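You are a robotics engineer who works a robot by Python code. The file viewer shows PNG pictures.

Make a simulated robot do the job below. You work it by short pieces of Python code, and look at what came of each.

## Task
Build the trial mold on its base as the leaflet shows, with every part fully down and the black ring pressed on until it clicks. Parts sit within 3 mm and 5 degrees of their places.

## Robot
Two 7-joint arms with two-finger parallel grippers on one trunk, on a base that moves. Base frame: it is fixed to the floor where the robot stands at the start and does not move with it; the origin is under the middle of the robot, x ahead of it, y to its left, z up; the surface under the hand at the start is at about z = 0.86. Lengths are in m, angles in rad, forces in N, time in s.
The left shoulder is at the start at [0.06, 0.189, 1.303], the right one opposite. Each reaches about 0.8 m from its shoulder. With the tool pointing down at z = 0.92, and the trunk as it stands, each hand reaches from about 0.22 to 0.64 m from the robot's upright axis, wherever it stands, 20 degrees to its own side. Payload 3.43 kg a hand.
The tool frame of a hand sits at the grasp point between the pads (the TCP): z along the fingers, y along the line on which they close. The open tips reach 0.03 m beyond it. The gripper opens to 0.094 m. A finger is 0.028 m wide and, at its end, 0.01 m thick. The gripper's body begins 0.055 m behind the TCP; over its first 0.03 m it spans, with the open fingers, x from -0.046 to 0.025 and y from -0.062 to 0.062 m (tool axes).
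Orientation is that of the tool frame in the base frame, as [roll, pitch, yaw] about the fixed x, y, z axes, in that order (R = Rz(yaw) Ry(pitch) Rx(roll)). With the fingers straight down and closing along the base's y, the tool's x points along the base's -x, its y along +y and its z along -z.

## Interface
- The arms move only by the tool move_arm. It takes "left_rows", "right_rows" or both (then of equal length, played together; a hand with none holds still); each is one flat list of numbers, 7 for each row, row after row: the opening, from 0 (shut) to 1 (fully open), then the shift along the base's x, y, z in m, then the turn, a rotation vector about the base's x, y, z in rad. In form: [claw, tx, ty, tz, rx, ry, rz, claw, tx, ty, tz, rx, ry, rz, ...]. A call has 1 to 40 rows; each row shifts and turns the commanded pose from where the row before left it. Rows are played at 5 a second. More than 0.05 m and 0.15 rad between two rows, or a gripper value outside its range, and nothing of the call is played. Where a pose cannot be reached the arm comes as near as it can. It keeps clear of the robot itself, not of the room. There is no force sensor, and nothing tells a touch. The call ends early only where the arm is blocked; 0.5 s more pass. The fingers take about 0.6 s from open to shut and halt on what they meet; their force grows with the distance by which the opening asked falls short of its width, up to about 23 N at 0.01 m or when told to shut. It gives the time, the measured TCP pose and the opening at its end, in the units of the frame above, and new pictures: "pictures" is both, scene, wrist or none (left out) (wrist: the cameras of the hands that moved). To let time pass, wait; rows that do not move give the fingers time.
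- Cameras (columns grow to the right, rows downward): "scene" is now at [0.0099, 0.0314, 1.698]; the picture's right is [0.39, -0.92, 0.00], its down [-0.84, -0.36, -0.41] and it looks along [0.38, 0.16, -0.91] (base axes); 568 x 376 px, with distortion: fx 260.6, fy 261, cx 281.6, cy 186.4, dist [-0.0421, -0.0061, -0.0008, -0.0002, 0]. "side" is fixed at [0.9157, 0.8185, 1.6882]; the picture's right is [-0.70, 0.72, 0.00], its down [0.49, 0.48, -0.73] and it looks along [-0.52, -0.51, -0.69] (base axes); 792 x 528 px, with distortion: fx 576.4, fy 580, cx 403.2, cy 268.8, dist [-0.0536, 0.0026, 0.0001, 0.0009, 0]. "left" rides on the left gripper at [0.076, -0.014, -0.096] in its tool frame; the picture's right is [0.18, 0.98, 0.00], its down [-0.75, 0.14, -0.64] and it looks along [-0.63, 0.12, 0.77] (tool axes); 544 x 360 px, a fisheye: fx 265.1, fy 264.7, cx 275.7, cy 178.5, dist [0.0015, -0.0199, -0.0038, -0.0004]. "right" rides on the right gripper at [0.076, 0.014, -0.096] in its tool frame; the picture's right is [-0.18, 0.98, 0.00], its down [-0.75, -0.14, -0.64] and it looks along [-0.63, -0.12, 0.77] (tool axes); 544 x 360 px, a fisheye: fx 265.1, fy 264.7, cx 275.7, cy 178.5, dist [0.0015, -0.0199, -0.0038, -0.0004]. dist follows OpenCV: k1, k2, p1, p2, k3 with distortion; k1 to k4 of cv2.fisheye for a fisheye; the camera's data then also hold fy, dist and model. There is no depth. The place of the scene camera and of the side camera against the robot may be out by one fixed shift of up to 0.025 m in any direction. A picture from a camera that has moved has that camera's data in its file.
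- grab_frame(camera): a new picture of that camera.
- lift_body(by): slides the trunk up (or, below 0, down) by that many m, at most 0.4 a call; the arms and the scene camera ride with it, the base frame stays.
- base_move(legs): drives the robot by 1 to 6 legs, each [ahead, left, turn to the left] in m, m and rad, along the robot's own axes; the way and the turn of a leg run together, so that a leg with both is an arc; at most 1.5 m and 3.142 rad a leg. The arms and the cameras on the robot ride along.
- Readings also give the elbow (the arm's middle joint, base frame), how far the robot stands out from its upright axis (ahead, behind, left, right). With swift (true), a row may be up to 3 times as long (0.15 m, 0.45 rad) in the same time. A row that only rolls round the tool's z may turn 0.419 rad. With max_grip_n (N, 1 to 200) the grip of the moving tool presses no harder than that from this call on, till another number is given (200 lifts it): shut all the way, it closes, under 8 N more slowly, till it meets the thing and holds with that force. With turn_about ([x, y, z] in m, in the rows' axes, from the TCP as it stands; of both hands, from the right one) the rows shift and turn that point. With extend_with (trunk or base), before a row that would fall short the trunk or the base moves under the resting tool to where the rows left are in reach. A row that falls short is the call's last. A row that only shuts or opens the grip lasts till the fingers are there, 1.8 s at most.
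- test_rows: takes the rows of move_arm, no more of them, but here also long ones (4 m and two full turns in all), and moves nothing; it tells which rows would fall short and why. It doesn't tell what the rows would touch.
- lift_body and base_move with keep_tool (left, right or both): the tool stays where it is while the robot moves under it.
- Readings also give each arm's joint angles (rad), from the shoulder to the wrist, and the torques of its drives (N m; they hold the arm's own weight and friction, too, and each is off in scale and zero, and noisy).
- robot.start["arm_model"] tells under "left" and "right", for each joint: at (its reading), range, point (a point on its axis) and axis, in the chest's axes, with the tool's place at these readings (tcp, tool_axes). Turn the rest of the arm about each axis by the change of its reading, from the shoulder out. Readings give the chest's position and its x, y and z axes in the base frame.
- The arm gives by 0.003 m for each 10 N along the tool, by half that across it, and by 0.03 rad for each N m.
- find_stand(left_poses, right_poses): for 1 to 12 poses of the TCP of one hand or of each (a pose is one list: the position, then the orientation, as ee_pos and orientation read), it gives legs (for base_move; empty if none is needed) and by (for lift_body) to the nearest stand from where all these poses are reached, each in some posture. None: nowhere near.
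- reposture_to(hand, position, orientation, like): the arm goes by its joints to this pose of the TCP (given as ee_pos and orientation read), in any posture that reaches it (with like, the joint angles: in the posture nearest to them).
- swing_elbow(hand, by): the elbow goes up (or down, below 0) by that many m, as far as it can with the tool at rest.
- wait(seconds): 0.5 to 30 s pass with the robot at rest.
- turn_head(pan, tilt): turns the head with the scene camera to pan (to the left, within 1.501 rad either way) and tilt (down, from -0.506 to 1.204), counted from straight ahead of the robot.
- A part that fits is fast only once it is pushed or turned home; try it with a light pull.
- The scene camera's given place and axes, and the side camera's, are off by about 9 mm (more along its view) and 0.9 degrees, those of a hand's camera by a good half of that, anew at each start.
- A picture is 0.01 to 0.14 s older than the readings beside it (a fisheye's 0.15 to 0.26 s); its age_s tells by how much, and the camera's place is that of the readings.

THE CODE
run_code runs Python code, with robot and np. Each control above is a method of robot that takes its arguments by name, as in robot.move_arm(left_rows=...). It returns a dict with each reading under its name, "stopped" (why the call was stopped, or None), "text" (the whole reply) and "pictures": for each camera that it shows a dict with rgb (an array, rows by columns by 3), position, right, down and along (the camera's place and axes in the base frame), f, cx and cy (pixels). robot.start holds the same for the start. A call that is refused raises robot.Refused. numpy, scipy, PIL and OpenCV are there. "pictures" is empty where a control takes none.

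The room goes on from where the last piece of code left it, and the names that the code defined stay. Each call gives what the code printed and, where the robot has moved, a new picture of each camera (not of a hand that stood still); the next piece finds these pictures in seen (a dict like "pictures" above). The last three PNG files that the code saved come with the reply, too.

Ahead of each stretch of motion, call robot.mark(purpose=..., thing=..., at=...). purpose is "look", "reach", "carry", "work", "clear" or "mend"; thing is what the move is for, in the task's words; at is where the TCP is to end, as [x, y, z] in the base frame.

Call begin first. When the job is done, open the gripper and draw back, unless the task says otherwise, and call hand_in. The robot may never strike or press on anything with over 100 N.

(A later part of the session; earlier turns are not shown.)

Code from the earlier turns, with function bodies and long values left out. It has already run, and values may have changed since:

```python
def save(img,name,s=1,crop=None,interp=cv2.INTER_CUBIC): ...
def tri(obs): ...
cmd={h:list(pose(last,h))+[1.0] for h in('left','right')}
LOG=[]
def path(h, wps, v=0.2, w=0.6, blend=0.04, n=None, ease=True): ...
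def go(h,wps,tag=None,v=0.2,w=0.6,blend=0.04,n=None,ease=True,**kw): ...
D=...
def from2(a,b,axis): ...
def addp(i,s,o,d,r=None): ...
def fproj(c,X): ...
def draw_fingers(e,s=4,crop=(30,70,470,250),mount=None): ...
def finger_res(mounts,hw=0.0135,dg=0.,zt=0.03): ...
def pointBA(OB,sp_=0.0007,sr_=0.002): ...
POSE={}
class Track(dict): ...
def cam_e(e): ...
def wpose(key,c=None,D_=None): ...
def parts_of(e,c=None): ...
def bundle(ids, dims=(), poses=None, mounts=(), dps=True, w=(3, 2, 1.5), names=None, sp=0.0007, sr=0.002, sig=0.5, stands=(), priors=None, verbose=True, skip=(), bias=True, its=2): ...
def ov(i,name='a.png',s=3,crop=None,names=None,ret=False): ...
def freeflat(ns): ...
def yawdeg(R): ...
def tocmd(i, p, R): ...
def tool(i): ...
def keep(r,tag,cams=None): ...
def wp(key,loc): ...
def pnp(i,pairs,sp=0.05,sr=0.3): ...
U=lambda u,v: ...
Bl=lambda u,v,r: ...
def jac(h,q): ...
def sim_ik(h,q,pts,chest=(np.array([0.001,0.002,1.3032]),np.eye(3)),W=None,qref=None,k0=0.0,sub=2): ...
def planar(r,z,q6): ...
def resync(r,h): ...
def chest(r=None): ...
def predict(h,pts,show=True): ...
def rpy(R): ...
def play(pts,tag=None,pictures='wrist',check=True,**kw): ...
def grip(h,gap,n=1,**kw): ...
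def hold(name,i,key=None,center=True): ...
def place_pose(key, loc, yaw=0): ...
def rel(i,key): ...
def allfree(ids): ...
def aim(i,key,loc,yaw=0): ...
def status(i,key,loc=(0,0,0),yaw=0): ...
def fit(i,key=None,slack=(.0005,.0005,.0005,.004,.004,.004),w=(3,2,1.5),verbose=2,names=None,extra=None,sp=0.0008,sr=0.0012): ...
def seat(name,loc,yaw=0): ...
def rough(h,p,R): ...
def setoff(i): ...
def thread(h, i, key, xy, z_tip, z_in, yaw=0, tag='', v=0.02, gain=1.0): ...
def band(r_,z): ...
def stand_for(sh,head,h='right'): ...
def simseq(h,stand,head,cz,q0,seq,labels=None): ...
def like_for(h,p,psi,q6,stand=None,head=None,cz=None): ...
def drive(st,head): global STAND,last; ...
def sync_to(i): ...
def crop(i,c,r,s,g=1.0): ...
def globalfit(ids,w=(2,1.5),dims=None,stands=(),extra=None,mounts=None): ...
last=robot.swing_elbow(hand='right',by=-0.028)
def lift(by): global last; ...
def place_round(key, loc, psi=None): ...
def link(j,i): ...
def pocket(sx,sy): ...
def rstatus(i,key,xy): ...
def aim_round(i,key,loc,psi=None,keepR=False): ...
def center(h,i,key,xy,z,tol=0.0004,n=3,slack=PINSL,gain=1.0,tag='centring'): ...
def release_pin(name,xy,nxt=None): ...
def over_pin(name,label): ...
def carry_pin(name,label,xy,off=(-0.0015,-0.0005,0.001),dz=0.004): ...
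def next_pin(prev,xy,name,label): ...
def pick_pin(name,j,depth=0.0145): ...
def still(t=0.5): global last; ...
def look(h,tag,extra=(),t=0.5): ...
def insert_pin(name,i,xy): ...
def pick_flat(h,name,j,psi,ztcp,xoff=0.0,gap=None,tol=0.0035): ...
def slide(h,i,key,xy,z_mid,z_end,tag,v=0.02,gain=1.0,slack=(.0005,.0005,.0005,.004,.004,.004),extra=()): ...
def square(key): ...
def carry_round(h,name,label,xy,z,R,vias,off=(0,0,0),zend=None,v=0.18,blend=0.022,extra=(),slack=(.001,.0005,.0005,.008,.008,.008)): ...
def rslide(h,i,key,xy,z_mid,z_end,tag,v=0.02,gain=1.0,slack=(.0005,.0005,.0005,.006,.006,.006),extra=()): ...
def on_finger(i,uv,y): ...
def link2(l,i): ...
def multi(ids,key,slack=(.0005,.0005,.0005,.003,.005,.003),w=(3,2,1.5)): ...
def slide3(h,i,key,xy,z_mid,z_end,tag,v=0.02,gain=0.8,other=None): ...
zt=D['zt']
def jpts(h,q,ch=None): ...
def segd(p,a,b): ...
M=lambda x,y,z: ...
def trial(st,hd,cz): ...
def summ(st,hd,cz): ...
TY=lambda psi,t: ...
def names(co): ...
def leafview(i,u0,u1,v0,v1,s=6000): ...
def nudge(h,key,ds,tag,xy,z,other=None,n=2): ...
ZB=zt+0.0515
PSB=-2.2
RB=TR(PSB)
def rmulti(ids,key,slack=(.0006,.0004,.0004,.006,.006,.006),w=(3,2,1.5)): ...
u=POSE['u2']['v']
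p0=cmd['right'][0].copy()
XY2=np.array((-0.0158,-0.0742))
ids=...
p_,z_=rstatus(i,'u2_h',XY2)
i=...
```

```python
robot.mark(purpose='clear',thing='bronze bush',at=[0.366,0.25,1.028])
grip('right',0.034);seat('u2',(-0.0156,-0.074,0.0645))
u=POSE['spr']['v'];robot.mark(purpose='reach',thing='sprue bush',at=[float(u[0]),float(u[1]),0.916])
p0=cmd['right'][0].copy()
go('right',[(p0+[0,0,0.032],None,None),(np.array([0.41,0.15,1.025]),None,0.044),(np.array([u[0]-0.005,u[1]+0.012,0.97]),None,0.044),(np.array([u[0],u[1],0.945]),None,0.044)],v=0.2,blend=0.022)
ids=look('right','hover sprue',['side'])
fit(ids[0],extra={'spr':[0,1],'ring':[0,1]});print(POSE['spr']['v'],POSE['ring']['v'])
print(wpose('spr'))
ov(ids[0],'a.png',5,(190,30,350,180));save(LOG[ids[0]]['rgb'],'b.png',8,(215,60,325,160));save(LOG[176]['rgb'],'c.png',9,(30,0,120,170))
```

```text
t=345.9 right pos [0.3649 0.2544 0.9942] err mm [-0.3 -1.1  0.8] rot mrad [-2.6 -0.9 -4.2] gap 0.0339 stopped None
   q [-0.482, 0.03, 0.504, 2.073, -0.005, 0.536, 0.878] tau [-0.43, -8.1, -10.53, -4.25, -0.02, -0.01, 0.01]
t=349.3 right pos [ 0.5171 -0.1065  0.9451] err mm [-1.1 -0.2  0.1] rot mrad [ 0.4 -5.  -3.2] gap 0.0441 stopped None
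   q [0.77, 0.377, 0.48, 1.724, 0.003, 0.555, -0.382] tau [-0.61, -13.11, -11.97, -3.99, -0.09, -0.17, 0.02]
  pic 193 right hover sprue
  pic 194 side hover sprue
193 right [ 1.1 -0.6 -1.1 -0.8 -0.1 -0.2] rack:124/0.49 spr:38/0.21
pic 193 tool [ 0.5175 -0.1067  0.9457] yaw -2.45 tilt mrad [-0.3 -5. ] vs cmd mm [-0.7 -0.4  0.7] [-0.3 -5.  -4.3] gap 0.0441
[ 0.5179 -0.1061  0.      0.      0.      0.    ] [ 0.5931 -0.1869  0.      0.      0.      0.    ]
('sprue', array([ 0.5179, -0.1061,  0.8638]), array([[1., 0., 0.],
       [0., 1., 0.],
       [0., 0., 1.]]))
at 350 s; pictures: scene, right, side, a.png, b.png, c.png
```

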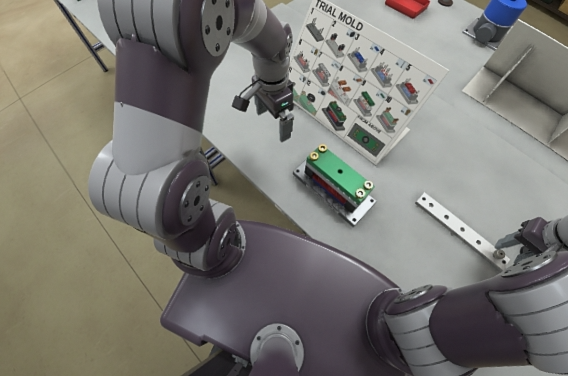

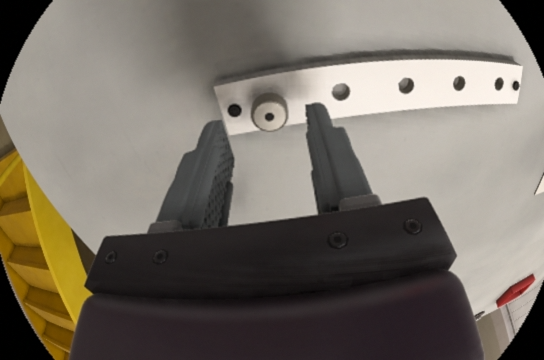

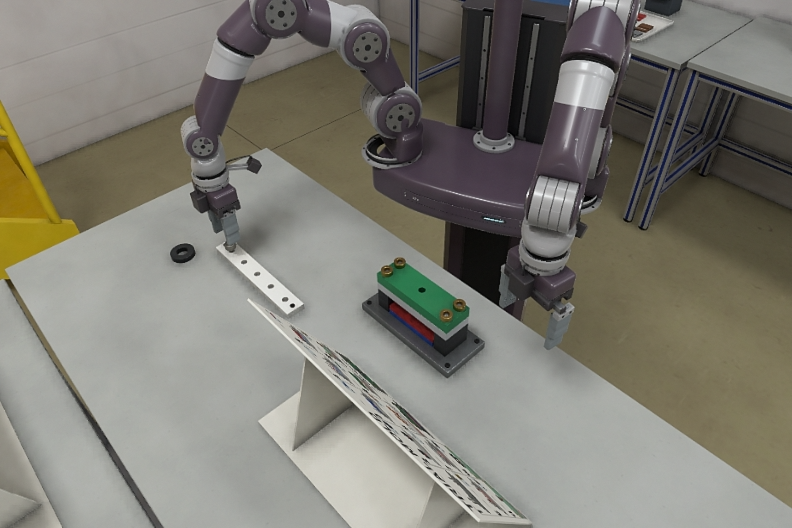

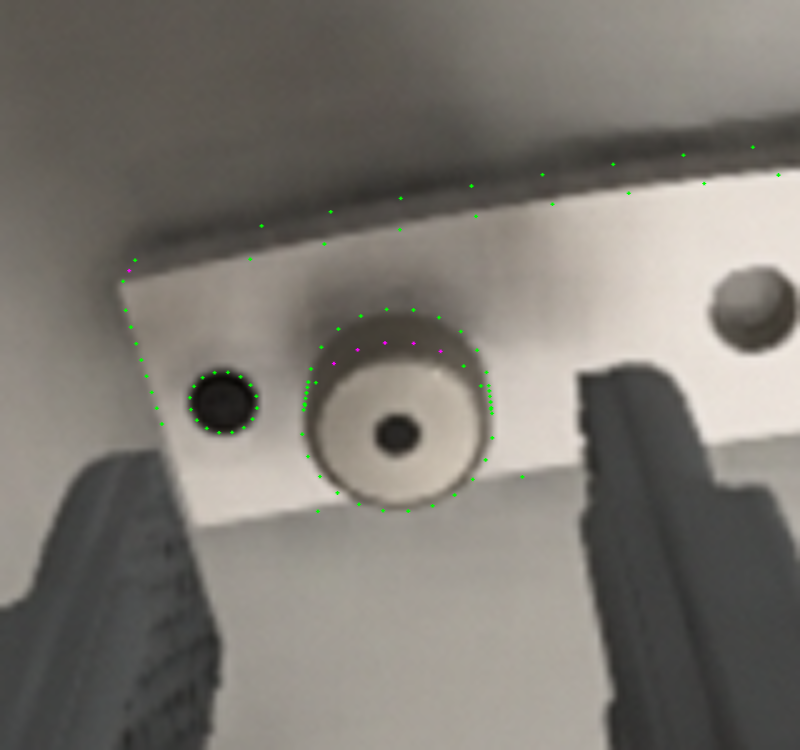

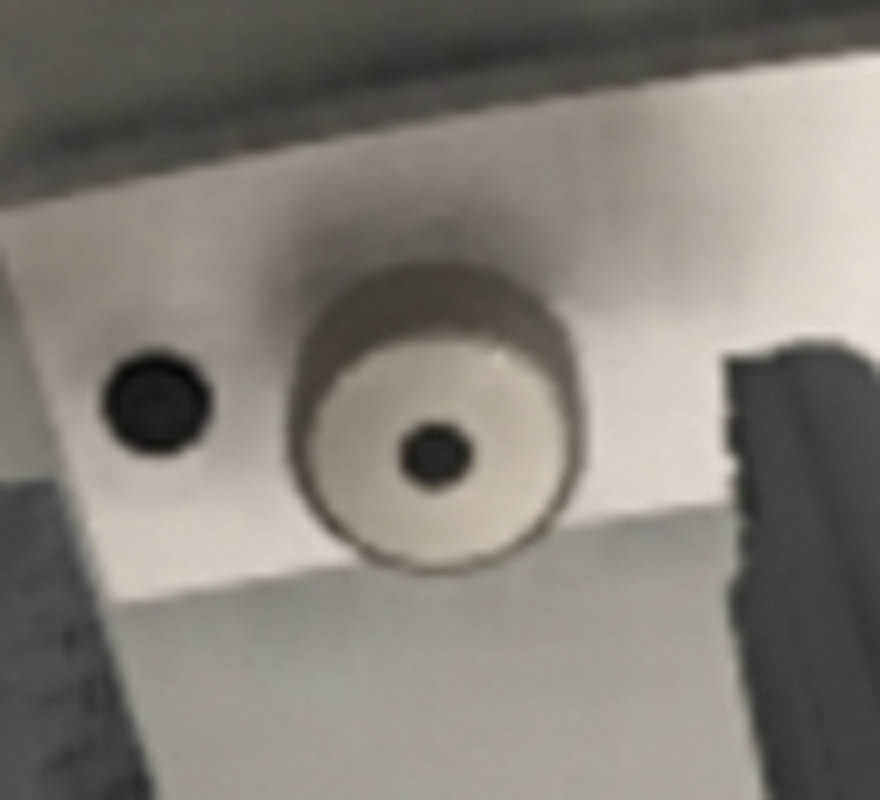

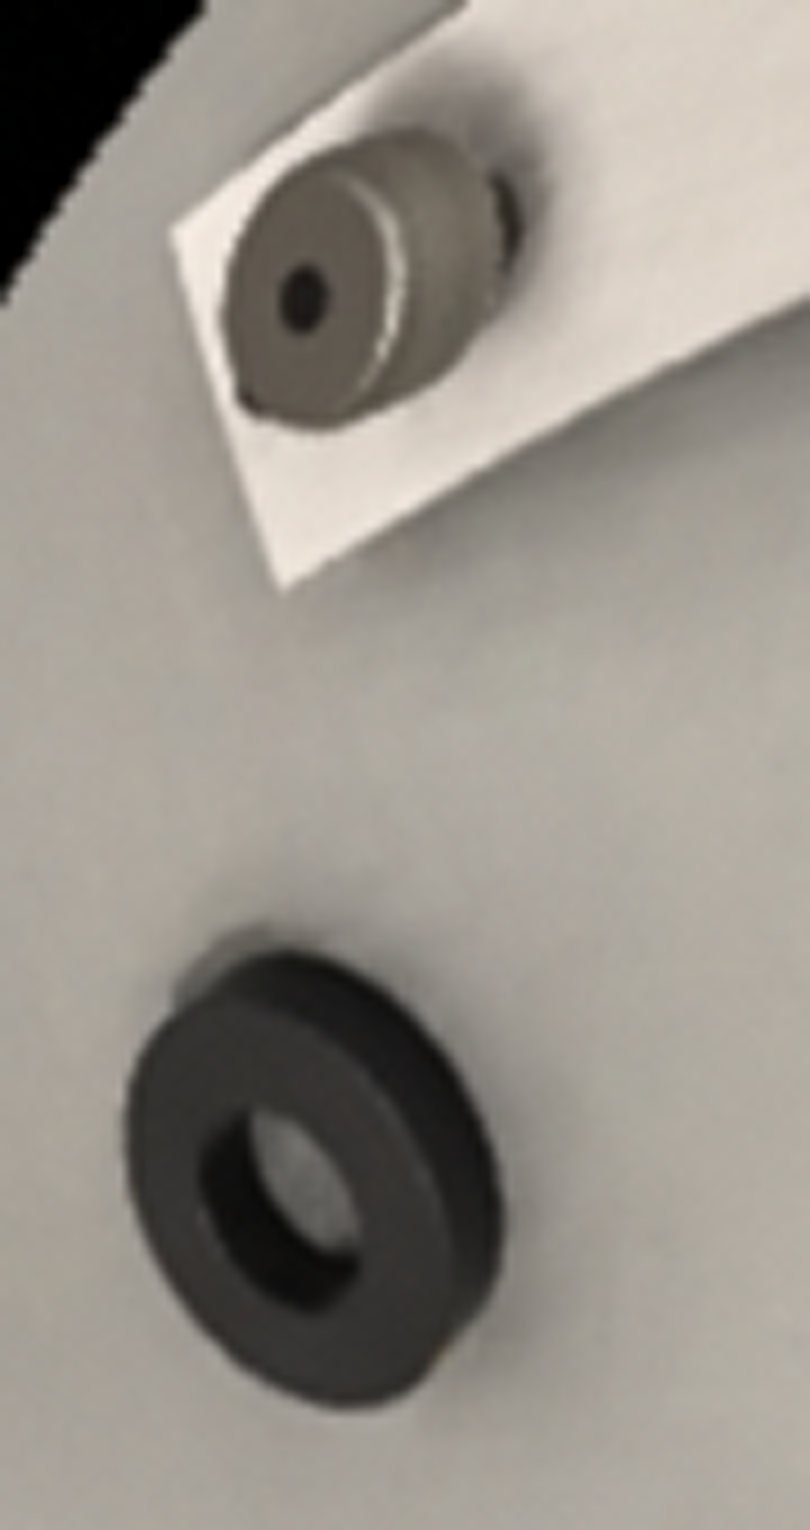

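```python
def blob(i,uv,r=5):
    im=LOG[i]['rgb'].astype(float).mean(2);u0,v0=int(round(uv[0])),int(round(uv[1]));w=im[v0-r:v0+r+1,u0-r:u0+r+1]
    m=np.clip((np.percentile(w,70)+w.min())/2-w,0,None);Y,X=np.mgrid[v0-r:v0+r+1,u0-r:u0+r+1];return np.array([(m*X).sum(),(m*Y).sum()])/m.sum()
obs=[]
for i_,uv in [(193,(269,116.5)),(176,(63.3,32.8))]:
    b=blob(i_,uv,6 if i_==193 else 5);print(b);obs.append((cam_e(LOG[i_]),b))
print(tri(obs),zt)
D0=dict(D)
bundle([193,176,179,135,127,194],dims=['nR','nh','nf'],poses={'spr':[0,1]},w=(2,1.5),verbose=2,names=['spr','rack','u1','u2','ring','base']);print(POSE['spr']['v'])
```

```text
[268.8934 116.3692]
[63.2404 32.8693]
(array([ 0.5176, -0.1061,  0.8949]), [array([-0.,  0.]), array([ 0., -0.])]) 0.8593119064526643
193 right [ 0.9 -0.5 -1.  -1.9 -0.4 -0.6] rack:124/0.51 spr:38/0.22
176 right [ 1.8 -0.8 -0.2  1.1 -0.9 -0.3] rack:39/0.75 ring:59/0.14 u1:72/0.57 u2:76/0.34 spr:43/0.30
179 right [ 1.1 -0.1 -0.5  0.7 -0.1  0.5] rack:32/0.72 ring:60/0.19 u1:74/0.46 u2:57/0.40 spr:23/0.38
135 right [ 0.3  0.1 -1.   0.1  2.1  0.9] base:235/0.22 rack:108/0.56 ring:59/0.14 spr:46/0.31
127 right [ 0.2  0.1 -0.8 -1.4  2.  -1.2] base:191/0.21 rack:141/0.53 ring:59/0.10 u1:78/0.23 u2:68/0.18 spr:46/0.35
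194 side [-0.  0.  0.  0.  0. -0.] base:139/0.33 rack:133/0.27 ring:60/0.06 u1:60/0.24 u2:60/0.18 spr:41/0.21
nR=11.82(0.09) nh=29.58(0.32) nf=10.69(0.71)
[ 0.5176 -0.1059  0.      0.      0.      0.    ]
at 350 s; pictures: none, as the robot has not moved
```

```python
D['nr']=0.0056
i=pick_flat('right','spr',193,PSB,0.9148);square('spr_h')
print(last['right_finger_gap']);assert 0.020<last['right_finger_gap']<0.026
p0=cmd['right'][0].copy();XYS=POSE['green_m']['v'][:2].copy()
key='spr_h';_,pb,Rb=wpose('base');p=pb+Rb@np.array([*XYS,0.093])-RB@POSE[key]['v'][:3]
robot.mark(purpose='carry',thing='sprue bush',at=[float(p[0]),float(p[1]),0.993])
pts=path('right',[(p0+[0,0,0.022],None,None)],v=0.05,ease=False)
sv=cmd['right'];cmd['right']=list(pts[-1])
pts+=path('right',[(p0+[0,0,0.05],None,None),(np.array([0.43,0.19,1.045]),RB,None),(p+[0.004,-0.02,0.022],RB,None),(p,RB,None)],v=0.19,blend=0.02);cmd['right']=sv
play({'right':pts})
ids=look('right','sprue over hole',['side','left'])
fit(ids[0],key,slack=(.001,.0005,.0005,.008,.008,.008));rstatus(ids[0],key,XYS)
ov(ids[0],'a.png',6,(200,60,340,190));ov(ids[1],'b.png',10,(385,235,465,315));save(LOG[ids[2]]['rgb'],'c.png',7,(10,110,150,240))
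```

```text
t=351.3 right pos [ 0.5195 -0.1069  0.9149] err mm [ 1.1 -1.2  1. ] rot mrad [ 0.4 -5.  -3.2] gap 0.0441 stopped None
   q [0.766, 0.445, 0.513, 1.695, 0.003, 0.482, -0.379] tau [-0.05, -12.76, -11.93, -4.09, -0.06, -0.11, -0.01]
  pic 195 right at spr
195 right [ 0.3 -1.1  0.2  0.1 -0.  -0.3] rack:76/0.44 spr:37/0.31
pic 195 tool [ 0.5195 -0.1062  0.9143] yaw -2.54 tilt mrad [-1.6 -4.4] vs cmd mm [ 1.1 -0.5  0.4] [-1.5 -4.4 -5.9] gap 0.0441
bottom in tool [0.0018 0.0003 0.0505]
t=353.1 right pos [ 0.5182 -0.1068  0.914 ] err mm [-0.2 -1.1  0.1] rot mrad [-0.7 -3.  -6.2] gap 0.0227 stopped None
   q [0.766, 0.445, 0.515, 1.696, 0.003, 0.48, -0.377] tau [-0.45, -12.66, -11.83, -3.71, -0.04, 0.13, 0.04]
spr_h [0.0018 0.     0.0505]
0.0227
t=358.0 right pos [0.3868 0.3293 1.0206] err mm [ 0.5  0.1 -0.6] rot mrad [-0.8 -5.  -5.2] gap 0.0227 stopped None
   q [-0.579, 0.183, 0.41, 1.817, -0.005, 0.73, 0.974] tau [-0.45, -10.94, -12.12, -5.27, -0.09, -0.07, 0.05]
  pic 196 right sprue over hole
  pic 197 side sprue over hole
  pic 198 left sprue over hole
196 right [ 0.   0.4 -1.  -0.1 -0.5  1.3] base:95/0.24 k1:26/0.39 k2:35/0.37 red:45/0.20 blue:24/0.85 gray:37/0.47 green:81/0.36 rack:147/0.72 ring:13/0.14 u1:60/0.31 u2:60/0.42 u3:59/0.42 u4:59/0.62 spr:26/0.31
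pic 196 tool [0.3865 0.3298 1.0204] yaw -2.45 tilt mrad [-1.4 -2.8] vs cmd mm [ 0.1  0.7 -0.7] [-1.4 -2.8 -4.3] gap 0.0227
pic 196 spr_h: off mm [0.46 0.67] z 92.25 lean mrad [1.4 1.6] in hand [ 1.6 -0.1 50.5  0.3 -0.2  0. ]
at 359 s; pictures: scene, right, side, a.png, b.png, c.png
```

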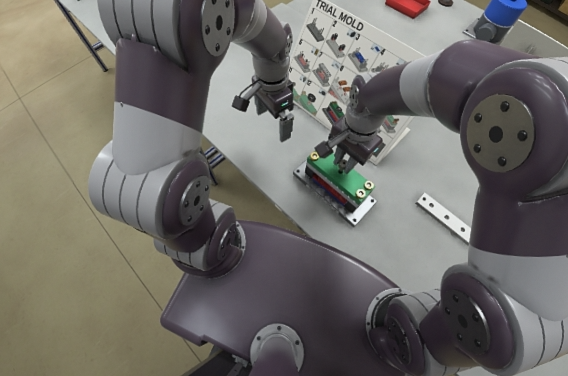

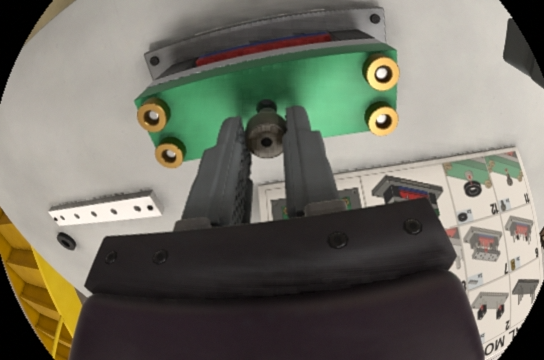

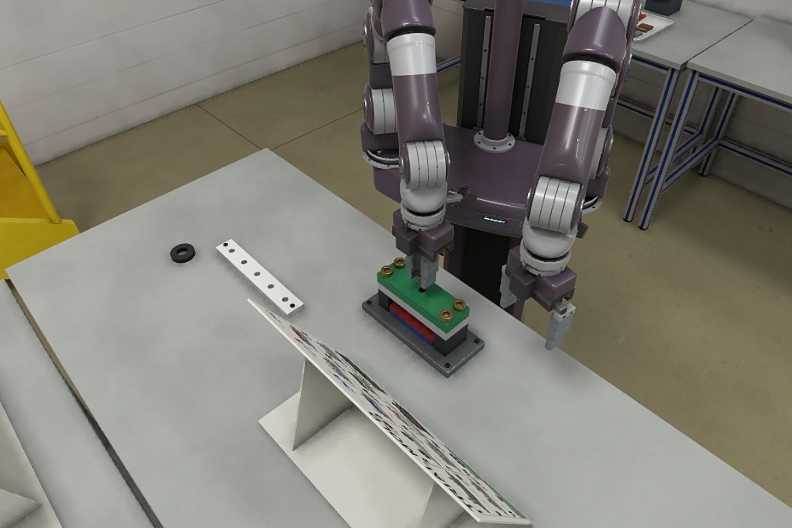

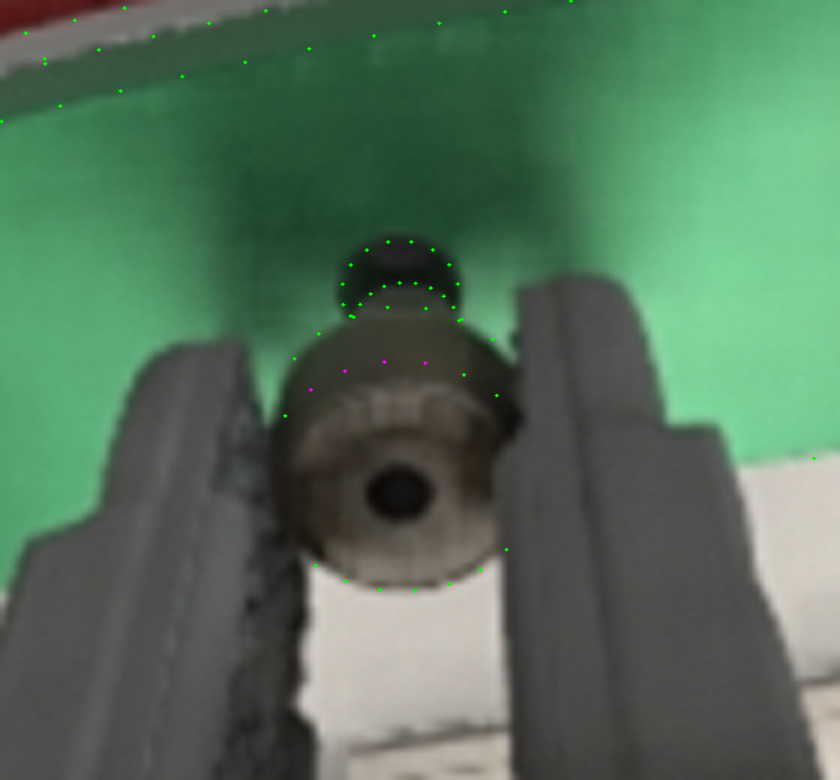

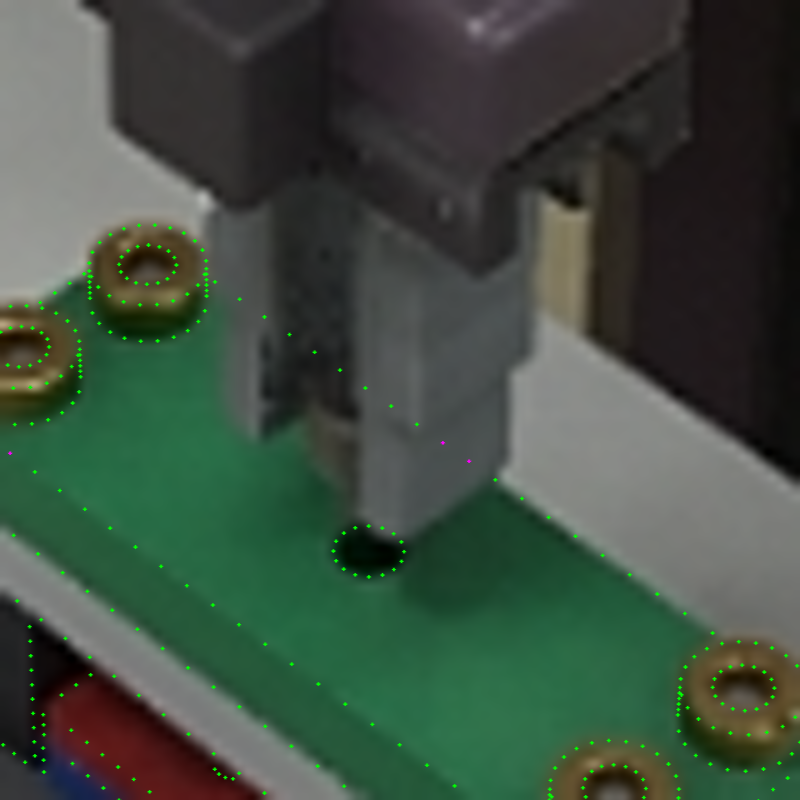

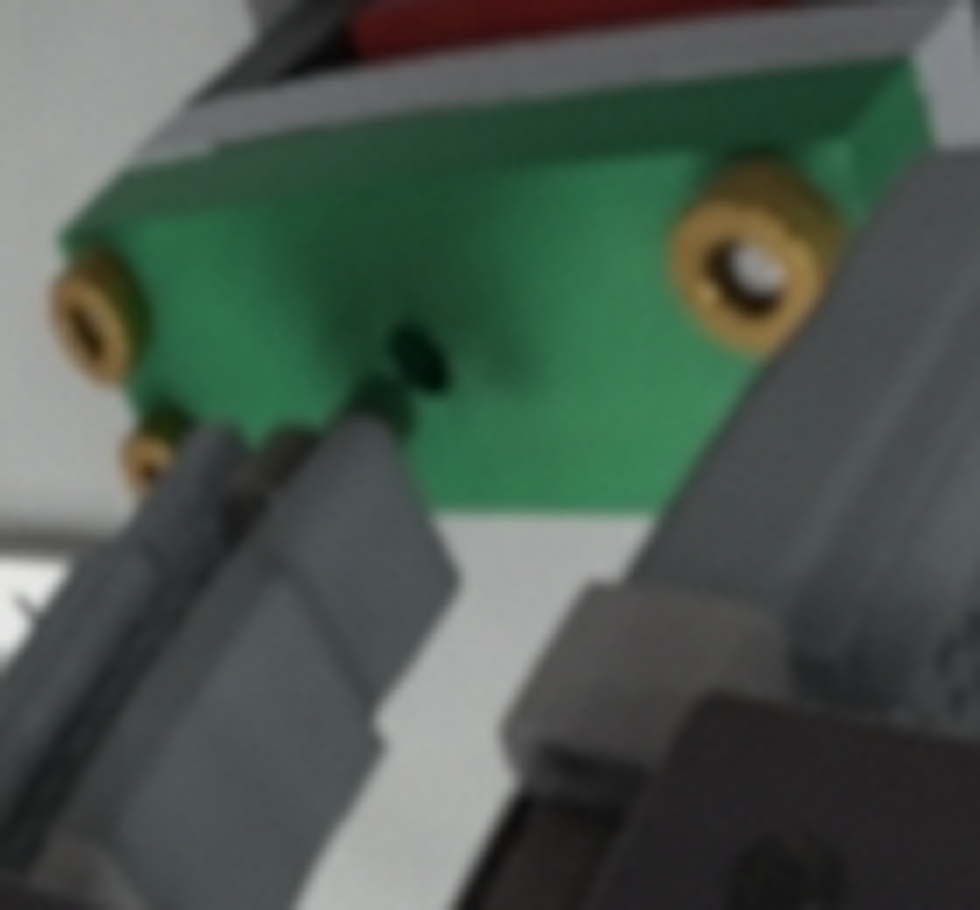

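```python
i,ok=rslide('right',ids[0],'spr_h',XYS,None,0.0868,'sprue at mouth',v=0.018,gain=0.6)
p_,z_=rstatus(i,'spr_h',XYS)
if np.hypot(*(p_[:2]-XYS))<0.0009:
    i,ok=rslide('right',i,'spr_h',XYS,0.0858,0.079,'sprue entering',v=0.015,gain=0.5);print(ok)
    if ok:
        i,ok=rslide('right',i,'spr_h',XYS,None,0.0642,'sprue down',v=0.022,gain=0.5);print(ok)
ov(i,'a.png',5,(190,50,350,190))
```

```text
t=359.6 right pos [0.3874 0.3275 1.0148] err mm [ 1.4 -1.3 -0.9] rot mrad [-1.8 -4.9 -5.2] gap 0.0227 stopped None
   q [-0.578, 0.188, 0.419, 1.822, -0.005, 0.71, 0.972] tau [-0.11, -11.16, -12.04, -5.14, -0.03, -0.13, 0.01]
  pic 199 right sprue at mouth
199 right [-0.1 -0.3 -1.4 -0.4 -0.8  0.5] base:95/0.29 k1:28/0.43 k2:36/0.44 red:42/0.16 blue:27/1.04 gray:37/0.47 green:79/0.36 rack:144/0.61 ring:13/0.12 u1:60/0.23 u2:59/0.36 u3:59/0.47 u4:59/0.52 spr:25/0.20
pic 199 tool [0.3864 0.3287 1.0148] yaw -2.42 tilt mrad [-1.7 -1.5] vs cmd mm [ 0.3 -0.1 -0.9] [-1.7 -1.5 -3.9] gap 0.0227
pic 199 spr_h: off mm [ 0.37 -0.45] z 86.57 lean mrad [2.4 2.1] in hand [ 1.6 -0.1 50.5  0.5 -0.5  0. ]
slip [-0.   0.   0.   0.1 -0.2  0. ]
pic 199 spr_h: off mm [ 0.37 -0.45] z 86.57 lean mrad [2.4 2.1] in hand [ 1.6 -0.1 50.5  0.5 -0.5  0. ]
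t=361.5 right pos [0.3875 0.3291 1.0085] err mm [1.6 0.1 0.4] rot mrad [-1.8 -4.9 -5.2] gap 0.0227 stopped None
   q [-0.578, 0.201, 0.429, 1.819, -0.005, 0.689, 0.974] tau [-0.29, -10.81, -12.05, -5.42, -0.01, -0.12, -0.01]
  pic 200 right sprue entering
200 right [-0.3  0.1 -1.9 -0.   0.2  0.1] base:95/0.32 k1:28/0.18 k2:36/0.45 red:34/0.08 blue:28/0.92 gray:38/0.47 green:75/0.31 rack:118/0.55 ring:13/0.23 u1:60/0.33 u2:60/0.46 u3:60/0.43 u4:59/0.61 spr:16/0.20
pic 200 tool [0.3864 0.3293 1.0078] yaw -2.41 tilt mrad [-0.7 -4. ] vs cmd mm [ 0.5  0.3 -0.4] [-0.7 -4.  -3.6] gap 0.0227
pic 200 spr_h: off mm [0.49 0.15] z 79.57 lean mrad [-0.1  1. ] in hand [ 1.6 -0.1 50.5  0.4 -0.5  0. ]
slip [-0.  -0.   0.  -0.1 -0.   0. ]
True
t=363.2 right pos [0.387  0.3291 0.9926] err mm [ 1.4  0.1 -0.2] rot mrad [-1.8 -4.9 -5.2] gap 0.0227 stopped None
   q [-0.579, 0.227, 0.45, 1.817, -0.005, 0.648, 0.976] tau [-0.33, -11.35, -12.37, -5.6, -0.02, -0.15, 0.0]
  pic 201 right sprue down
201 right [-0.5 -0.1 -1.8 -0.1  0.1  1.3] base:92/0.27 k1:28/0.29 k2:36/0.52 red:32/0.10 blue:26/0.88 gray:38/0.43 green:72/0.30 rack:106/0.62 ring:13/0.09 u1:60/0.25 u2:60/0.35 u3:60/0.45 u4:59/0.57 spr:8/0.17
pic 201 tool [0.3864 0.3297 0.9926] yaw -2.46 tilt mrad [-0.9 -3. ] vs cmd mm [ 0.8  0.7 -0.2] [-0.9 -3.  -4.5] gap 0.0227
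pic 201 spr_h: off mm [0.55 0.53] z 64.44 lean mrad [1.1 1.2] in hand [ 1.5 -0.1 50.5  0.4 -0.3  0. ]
slip [-0.1 -0.  -0.   0.   0.2  0. ]
True
at 364 s; pictures: scene, right, side, a.png
```

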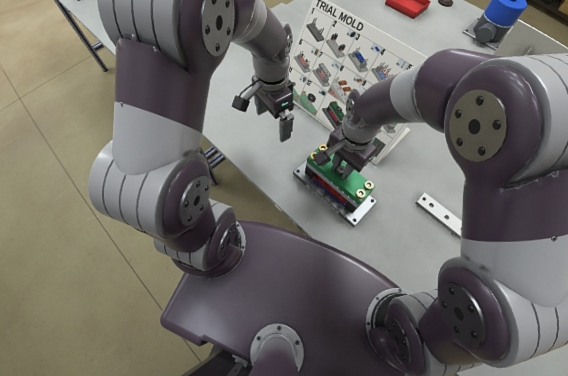

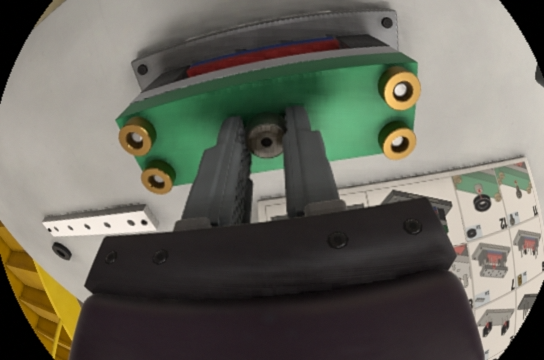

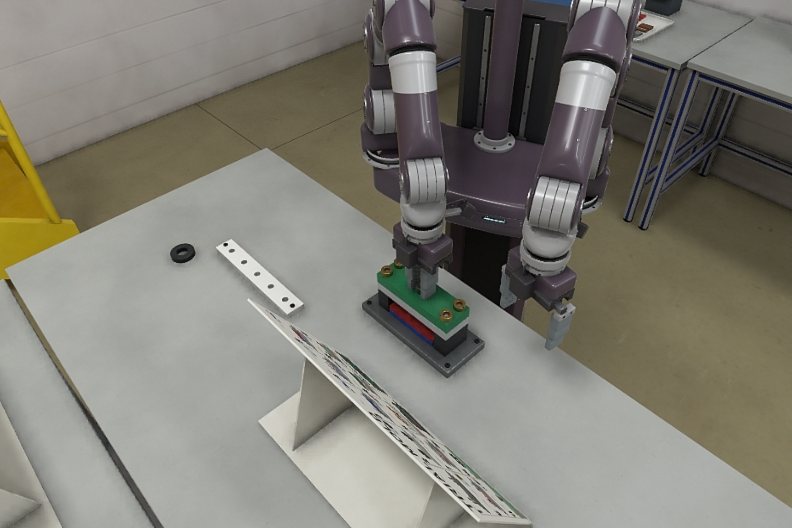

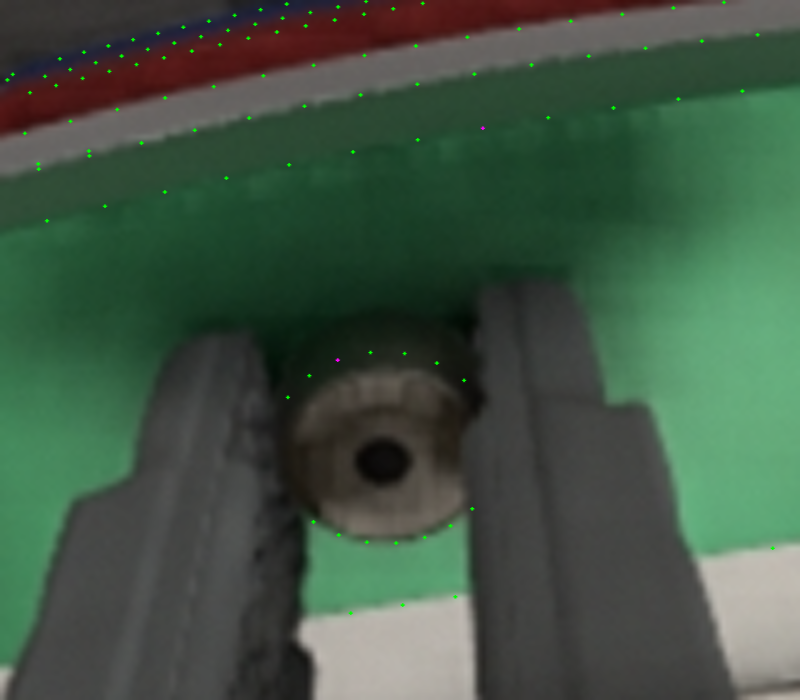

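```python
robot.mark(purpose='clear',thing='sprue bush',at=[0.387,0.325,1.03])
grip('right',0.038);seat('spr',(XYS[0]+0.0004,XYS[1]+0.0004,0.0644))
u=POSE['ring']['v'];ZR=zt+0.033;robot.mark(purpose='reach',thing='black ring',at=[float(u[0]),float(u[1]),float(ZR)])
p0=cmd['right'][0].copy()
go('right',[(p0+[0,0,0.036],None,None),(np.array([0.43,0.17,1.025]),None,0.066),(np.array([u[0]-0.006,u[1]+0.014,0.955]),None,0.066),(np.array([u[0],u[1],0.925]),None,0.066)],v=0.22,blend=0.022)
ids=look('right','hover ring',['left','side'])
fit(ids[0],extra={'ring':[0,1]});print(POSE['ring']['v'])
bundle([ids[0],176,179,185,ids[2]],dims=['rR','ri','rh'],poses={'ring':[0,1]},w=(2,1.5),verbose=2,names=['ring','rack','u1','u2','spr'])
bundle(ids[1:],poses={'spr_m':[0,1,2]},w=(2,1.5),verbose=2);print(POSE['spr_m']['v'],POSE['green_m']['v'])
ov(ids[0],'a.png',6,(200,40,340,170));ov(ids[2],'b.png',9,(370,250,480,345))
```

```text
t=364.3 right pos [0.3867 0.3289 0.9924] err mm [ 1.1 -0.1 -0.4] rot mrad [-1.7 -2.9 -5.2] gap 0.0376 stopped None
   q [-0.579, 0.225, 0.45, 1.817, -0.005, 0.648, 0.974] tau [-0.28, -11.1, -11.83, -4.92, -0.01, -0.02, 0.0]
t=368.8 right pos [ 0.5957 -0.1868  0.9242] err mm [ 2.6  0.1 -0.8] rot mrad [-1.8 -4.9 -5.2] gap 0.0655 stopped None
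   q [0.853, 0.745, 0.337, 1.276, -0.002, 0.778, -0.461] tau [-0.57, -17.14, -14.08, -5.17, -0.04, -0.05, 0.0]
  pic 202 right hover ring
  pic 203 left hover ring
  pic 204 side hover ring
202 right [ 0.5 -0.  -1.2  0.  -0.  -0.1] rack:13/0.63 ring:58/0.29
pic 202 tool [ 0.5957 -0.1867  0.9226] yaw -2.40 tilt mrad [-2.5 -1.5] vs cmd mm [ 2.6  0.2 -2.4] [-2.5 -1.5 -3.5] gap 0.0655
[ 0.5928 -0.1869  0.      0.      0.      0.    ]
202 right [ 0.5  0.  -0.6  0.  -0.2 -0.3] rack:14/0.63 ring:59/0.27
176 right [ 2.  -0.9 -0.3  0.2 -0.9 -0.2] rack:38/0.63 ring:59/0.18 u1:72/0.63 u2:76/0.30 spr:42/0.32
179 right [ 1.2 -0.1 -0.5 -0.   0.   0.6] rack:32/0.63 ring:60/0.17 u1:74/0.58 u2:57/0.32 spr:22/0.39
185 right [-0.3 -0.3  0.  -0.6  0.5 -0.4] ring:59/0.16 u2:72/0.29
204 side [ 0. -0.  0. -0. -0.  0.] rack:143/0.25 ring:56/0.26 u1:60/0.28 u2:60/0.17 spr:34/0.37
rR=25.81(0.11) ri=12.52(0.10) rh=11.06(0.39)
203 left [-1.   1.7 -0.  -1.1 -0.3 -0.1] base:119/0.60 k1:28/0.30 k2:37/0.54 red:35/0.37 blue:30/0.63 gray:45/0.36 green:61/0.25 rack:57/0.58 ring:29/0.11 u1:57/0.23 u2:57/0.16 u4:25/0.43 spr:34/0.47
204 side [ 0. -0.  0. -0. -0.  0.] base:139/0.33 k1:28/0.20 k2:43/0.28 red:55/0.34 blue:30/0.23 gray:50/0.11 green:104/0.04 rack:143/0.25 ring:56/0.27 u1:60/0.26 u2:60/0.17 u3:58/0.23 u4:59/0.23 spr:34/0.28
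[ 0.0002 -0.      0.0648  0.      0.      0.    ] [ 0.0001 -0.0002  0.0626  0.      0.      0.004 ]
at 369 s; pictures: scene, right, side, a.png, b.png
```

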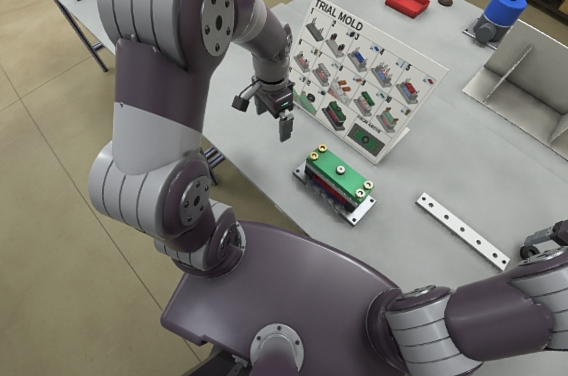

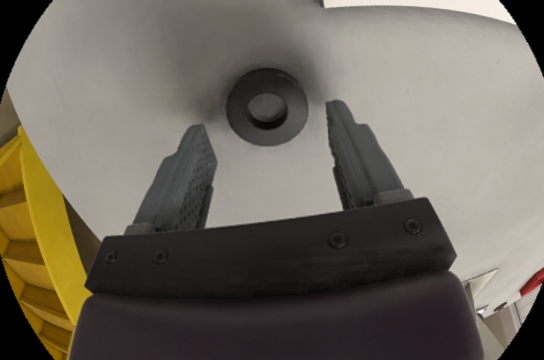

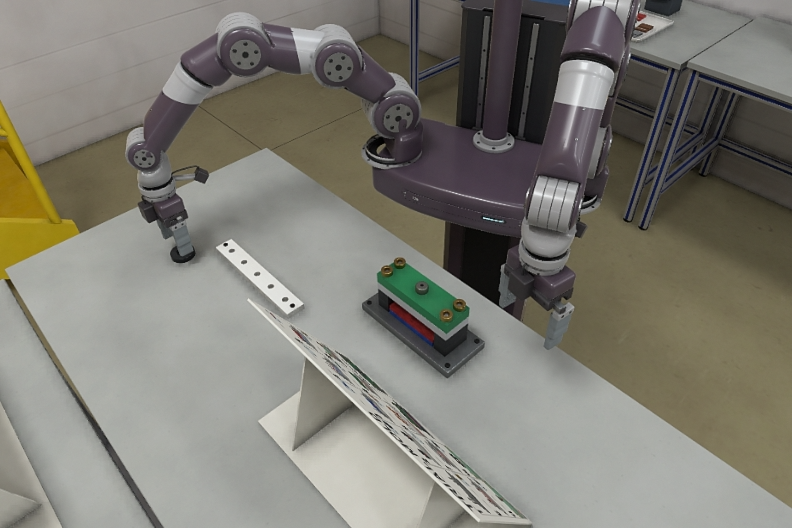

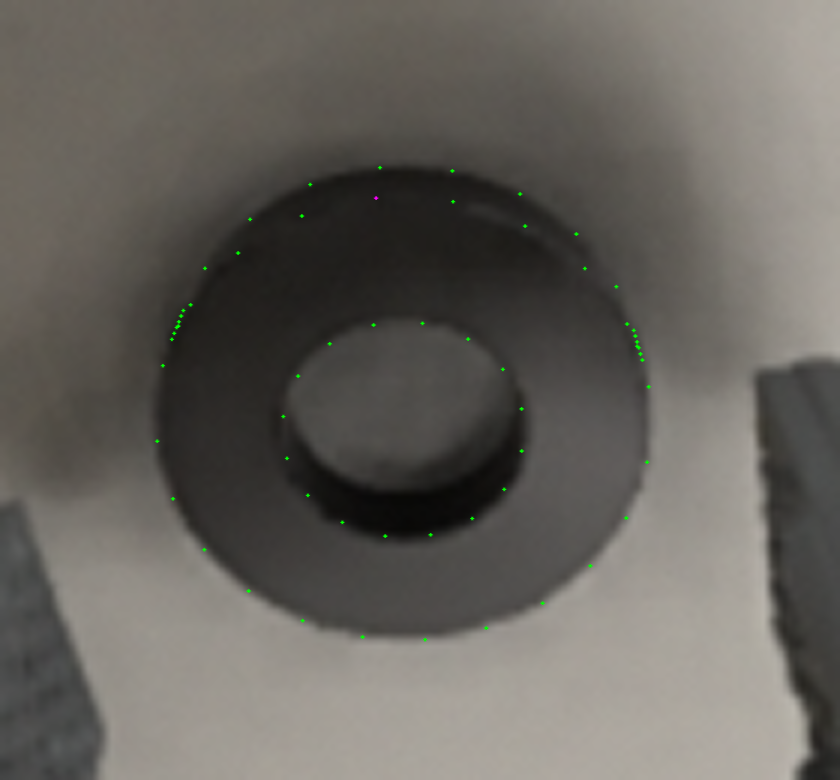

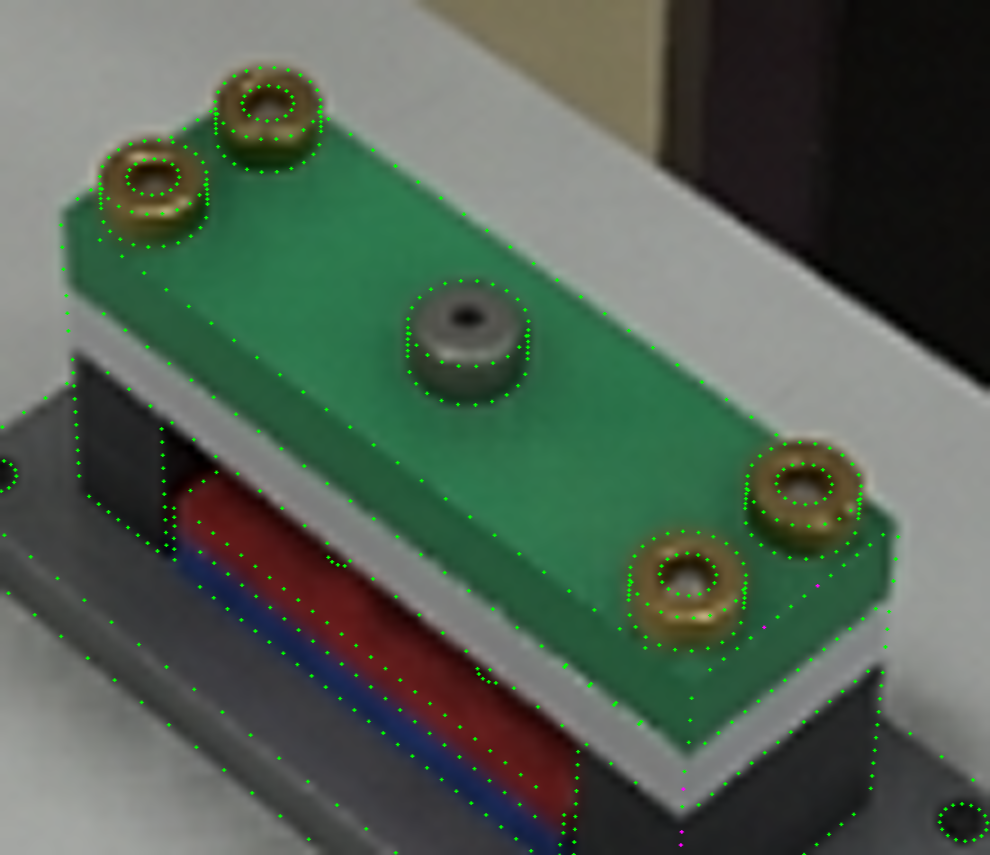

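```python
i=pick_flat('right','ring',202,PSB,ZR-0.0004);square('ring_h')
print(last['right_finger_gap']);assert 0.048<last['right_finger_gap']<0.054
j=look('right','ring gripped');fit(j,'ring_h',slack=(.001,.0005,.0005,.008,.008,.008));print(POSE['ring_h']['v'])
p0=cmd['right'][0].copy();XYR=np.array([0.0003,0.0001])
ids=carry_round('right','ring','black ring',XYR,0.101,RB,[lambda p:p0+[-0.004,0.008,0.06],lambda p:[0.43,0.17,1.035],lambda p:p+[0.004,-0.02,0.018]],off=(0.0003,0.0005,0),zend=0.994,extra=['side','left'],v=0.2)
rmulti(ids,'ring_h');rstatus(ids[0],'ring_h',XYR)
ov(ids[0],'a.png',6,(190,60,350,200));ov(ids[1],'b.png',10,(385,240,465,320));ov(ids[2],'c.png',7,(10,110,150,240))
```

```text
t=370.8 right pos [ 0.5911 -0.1865  0.893 ] err mm [ 0.6  0.6 -0.7] rot mrad [-1.7 -2.9 -5.2] gap 0.0655 stopped None
   q [0.857, 0.791, 0.367, 1.271, -0.002, 0.712, -0.464] tau [-0.1, -16.78, -14.03, -5.57, 0.0, -0.13, -0.04]
  pic 205 right at ring
205 right [ 0.  -0.2  0.1 -0.   0.   0. ] rack:15/0.40 ring:58/0.31
pic 205 tool [ 0.5901 -0.1849  0.8924] yaw -2.51 tilt mrad [-0.3 -1.6] vs cmd mm [-0.4  2.2 -1.4] [-0.3 -1.6 -5.4] gap 0.0655
bottom in tool [-0.0014 -0.0007  0.033 ]
t=372.3 right pos [ 0.5914 -0.1869  0.8933] err mm [ 0.9  0.2 -0.4] rot mrad [-2.6  1.1 -4.2] gap 0.0509 stopped None
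   q [0.857, 0.792, 0.365, 1.267, -0.002, 0.717, -0.464] tau [-0.26, -17.03, -13.71, -4.89, -0.05, -0.17, 0.01]
ring_h [-0.0014  0.      0.033 ]
0.0509
  pic 206 right ring gripped
206 right [ 0.2  0.   0.   0.  -0.  -0. ] rack:16/0.19 ring:45/0.29
pic 206 tool [ 0.5918 -0.1855  0.8939] yaw -2.50 tilt mrad [-1.1  0. ] vs cmd mm [1.2 1.6 0.2] [-1.1  0.  -5.3] gap 0.0509
[-0.001   0.0001  0.0331  0.0002 -0.0008  0.    ]
t=377.5 right pos [0.3847 0.3296 1.0103] err mm [ 1.4  0.8 -1.5] rot mrad [-3.5  1.1 -4.2] gap 0.0509 stopped None
   q [-0.581, 0.187, 0.447, 1.803, -0.002, 0.707, 0.974] tau [-0.27, -10.53, -12.3, -5.5, -0.04, 0.01, 0.02]
  pic 207 right ring over place
  pic 208 side ring over place
  pic 209 left ring over place
207 right [-0.2  0.1 -1.5 -0.4  0.4  1.5] base:93/0.21 k1:27/0.16 k2:35/0.41 red:36/0.13 blue:26/0.97 gray:38/0.42 green:66/0.29 rack:79/0.54 ring:46/0.43 u1:24/0.45 u2:59/0.37 u3:59/0.54 u4:60/0.54
pic 207 tool [0.3849 0.3304 1.0106] yaw -2.43 tilt mrad [-3.1  1.2] vs cmd mm [ 1.6  1.6 -1.2] [-3.1  1.2 -4. ] gap 0.0509
pic 207 ring_h: off mm [1.16 1.06] z 99.84 lean mrad [2.2 4.9] in hand [-1.   0.1 33.1  1.7 -0.5  0. ]
207 right [-0.2  0.1 -1.6 -0.4  0.3  1. ] base:93/0.22 k1:27/0.21 k2:35/0.42 red:36/0.12 blue:25/1.08 gray:38/0.47 green:66/0.29 ring:47/0.49 u1:24/0.47 u2:59/0.45 u3:59/0.52 u4:60/0.56
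208 side [-0.  0.  0.  0.  0. -0.] base:140/0.34 k1:28/0.20 k2:43/0.27 red:51/0.31 blue:30/0.23 gray:48/0.10 green:87/0.14 ring:27/0.27 u1:60/0.26 u2:25/0.12 u3:60/0.27 u4:59/0.24
209 left [ 0.6  0.8  0.1  0.  -0.2  0.5] base:116/0.95 k1:28/0.48 k2:37/0.45 red:35/0.26 blue:29/0.83 gray:45/0.37 green:51/0.34 ring:30/0.49 u1:34/0.44 u2:59/0.23 u4:25/0.44 spr:6/0.84
pic 207 ring_h: off mm [1.45 1.11] z 99.54 lean mrad [2.5 6.3] in hand [-1.3  0.2 33.3  3.2 -0.2  0. ]
at 378 s; pictures: scene, right, side, a.png, b.png, c.png
```

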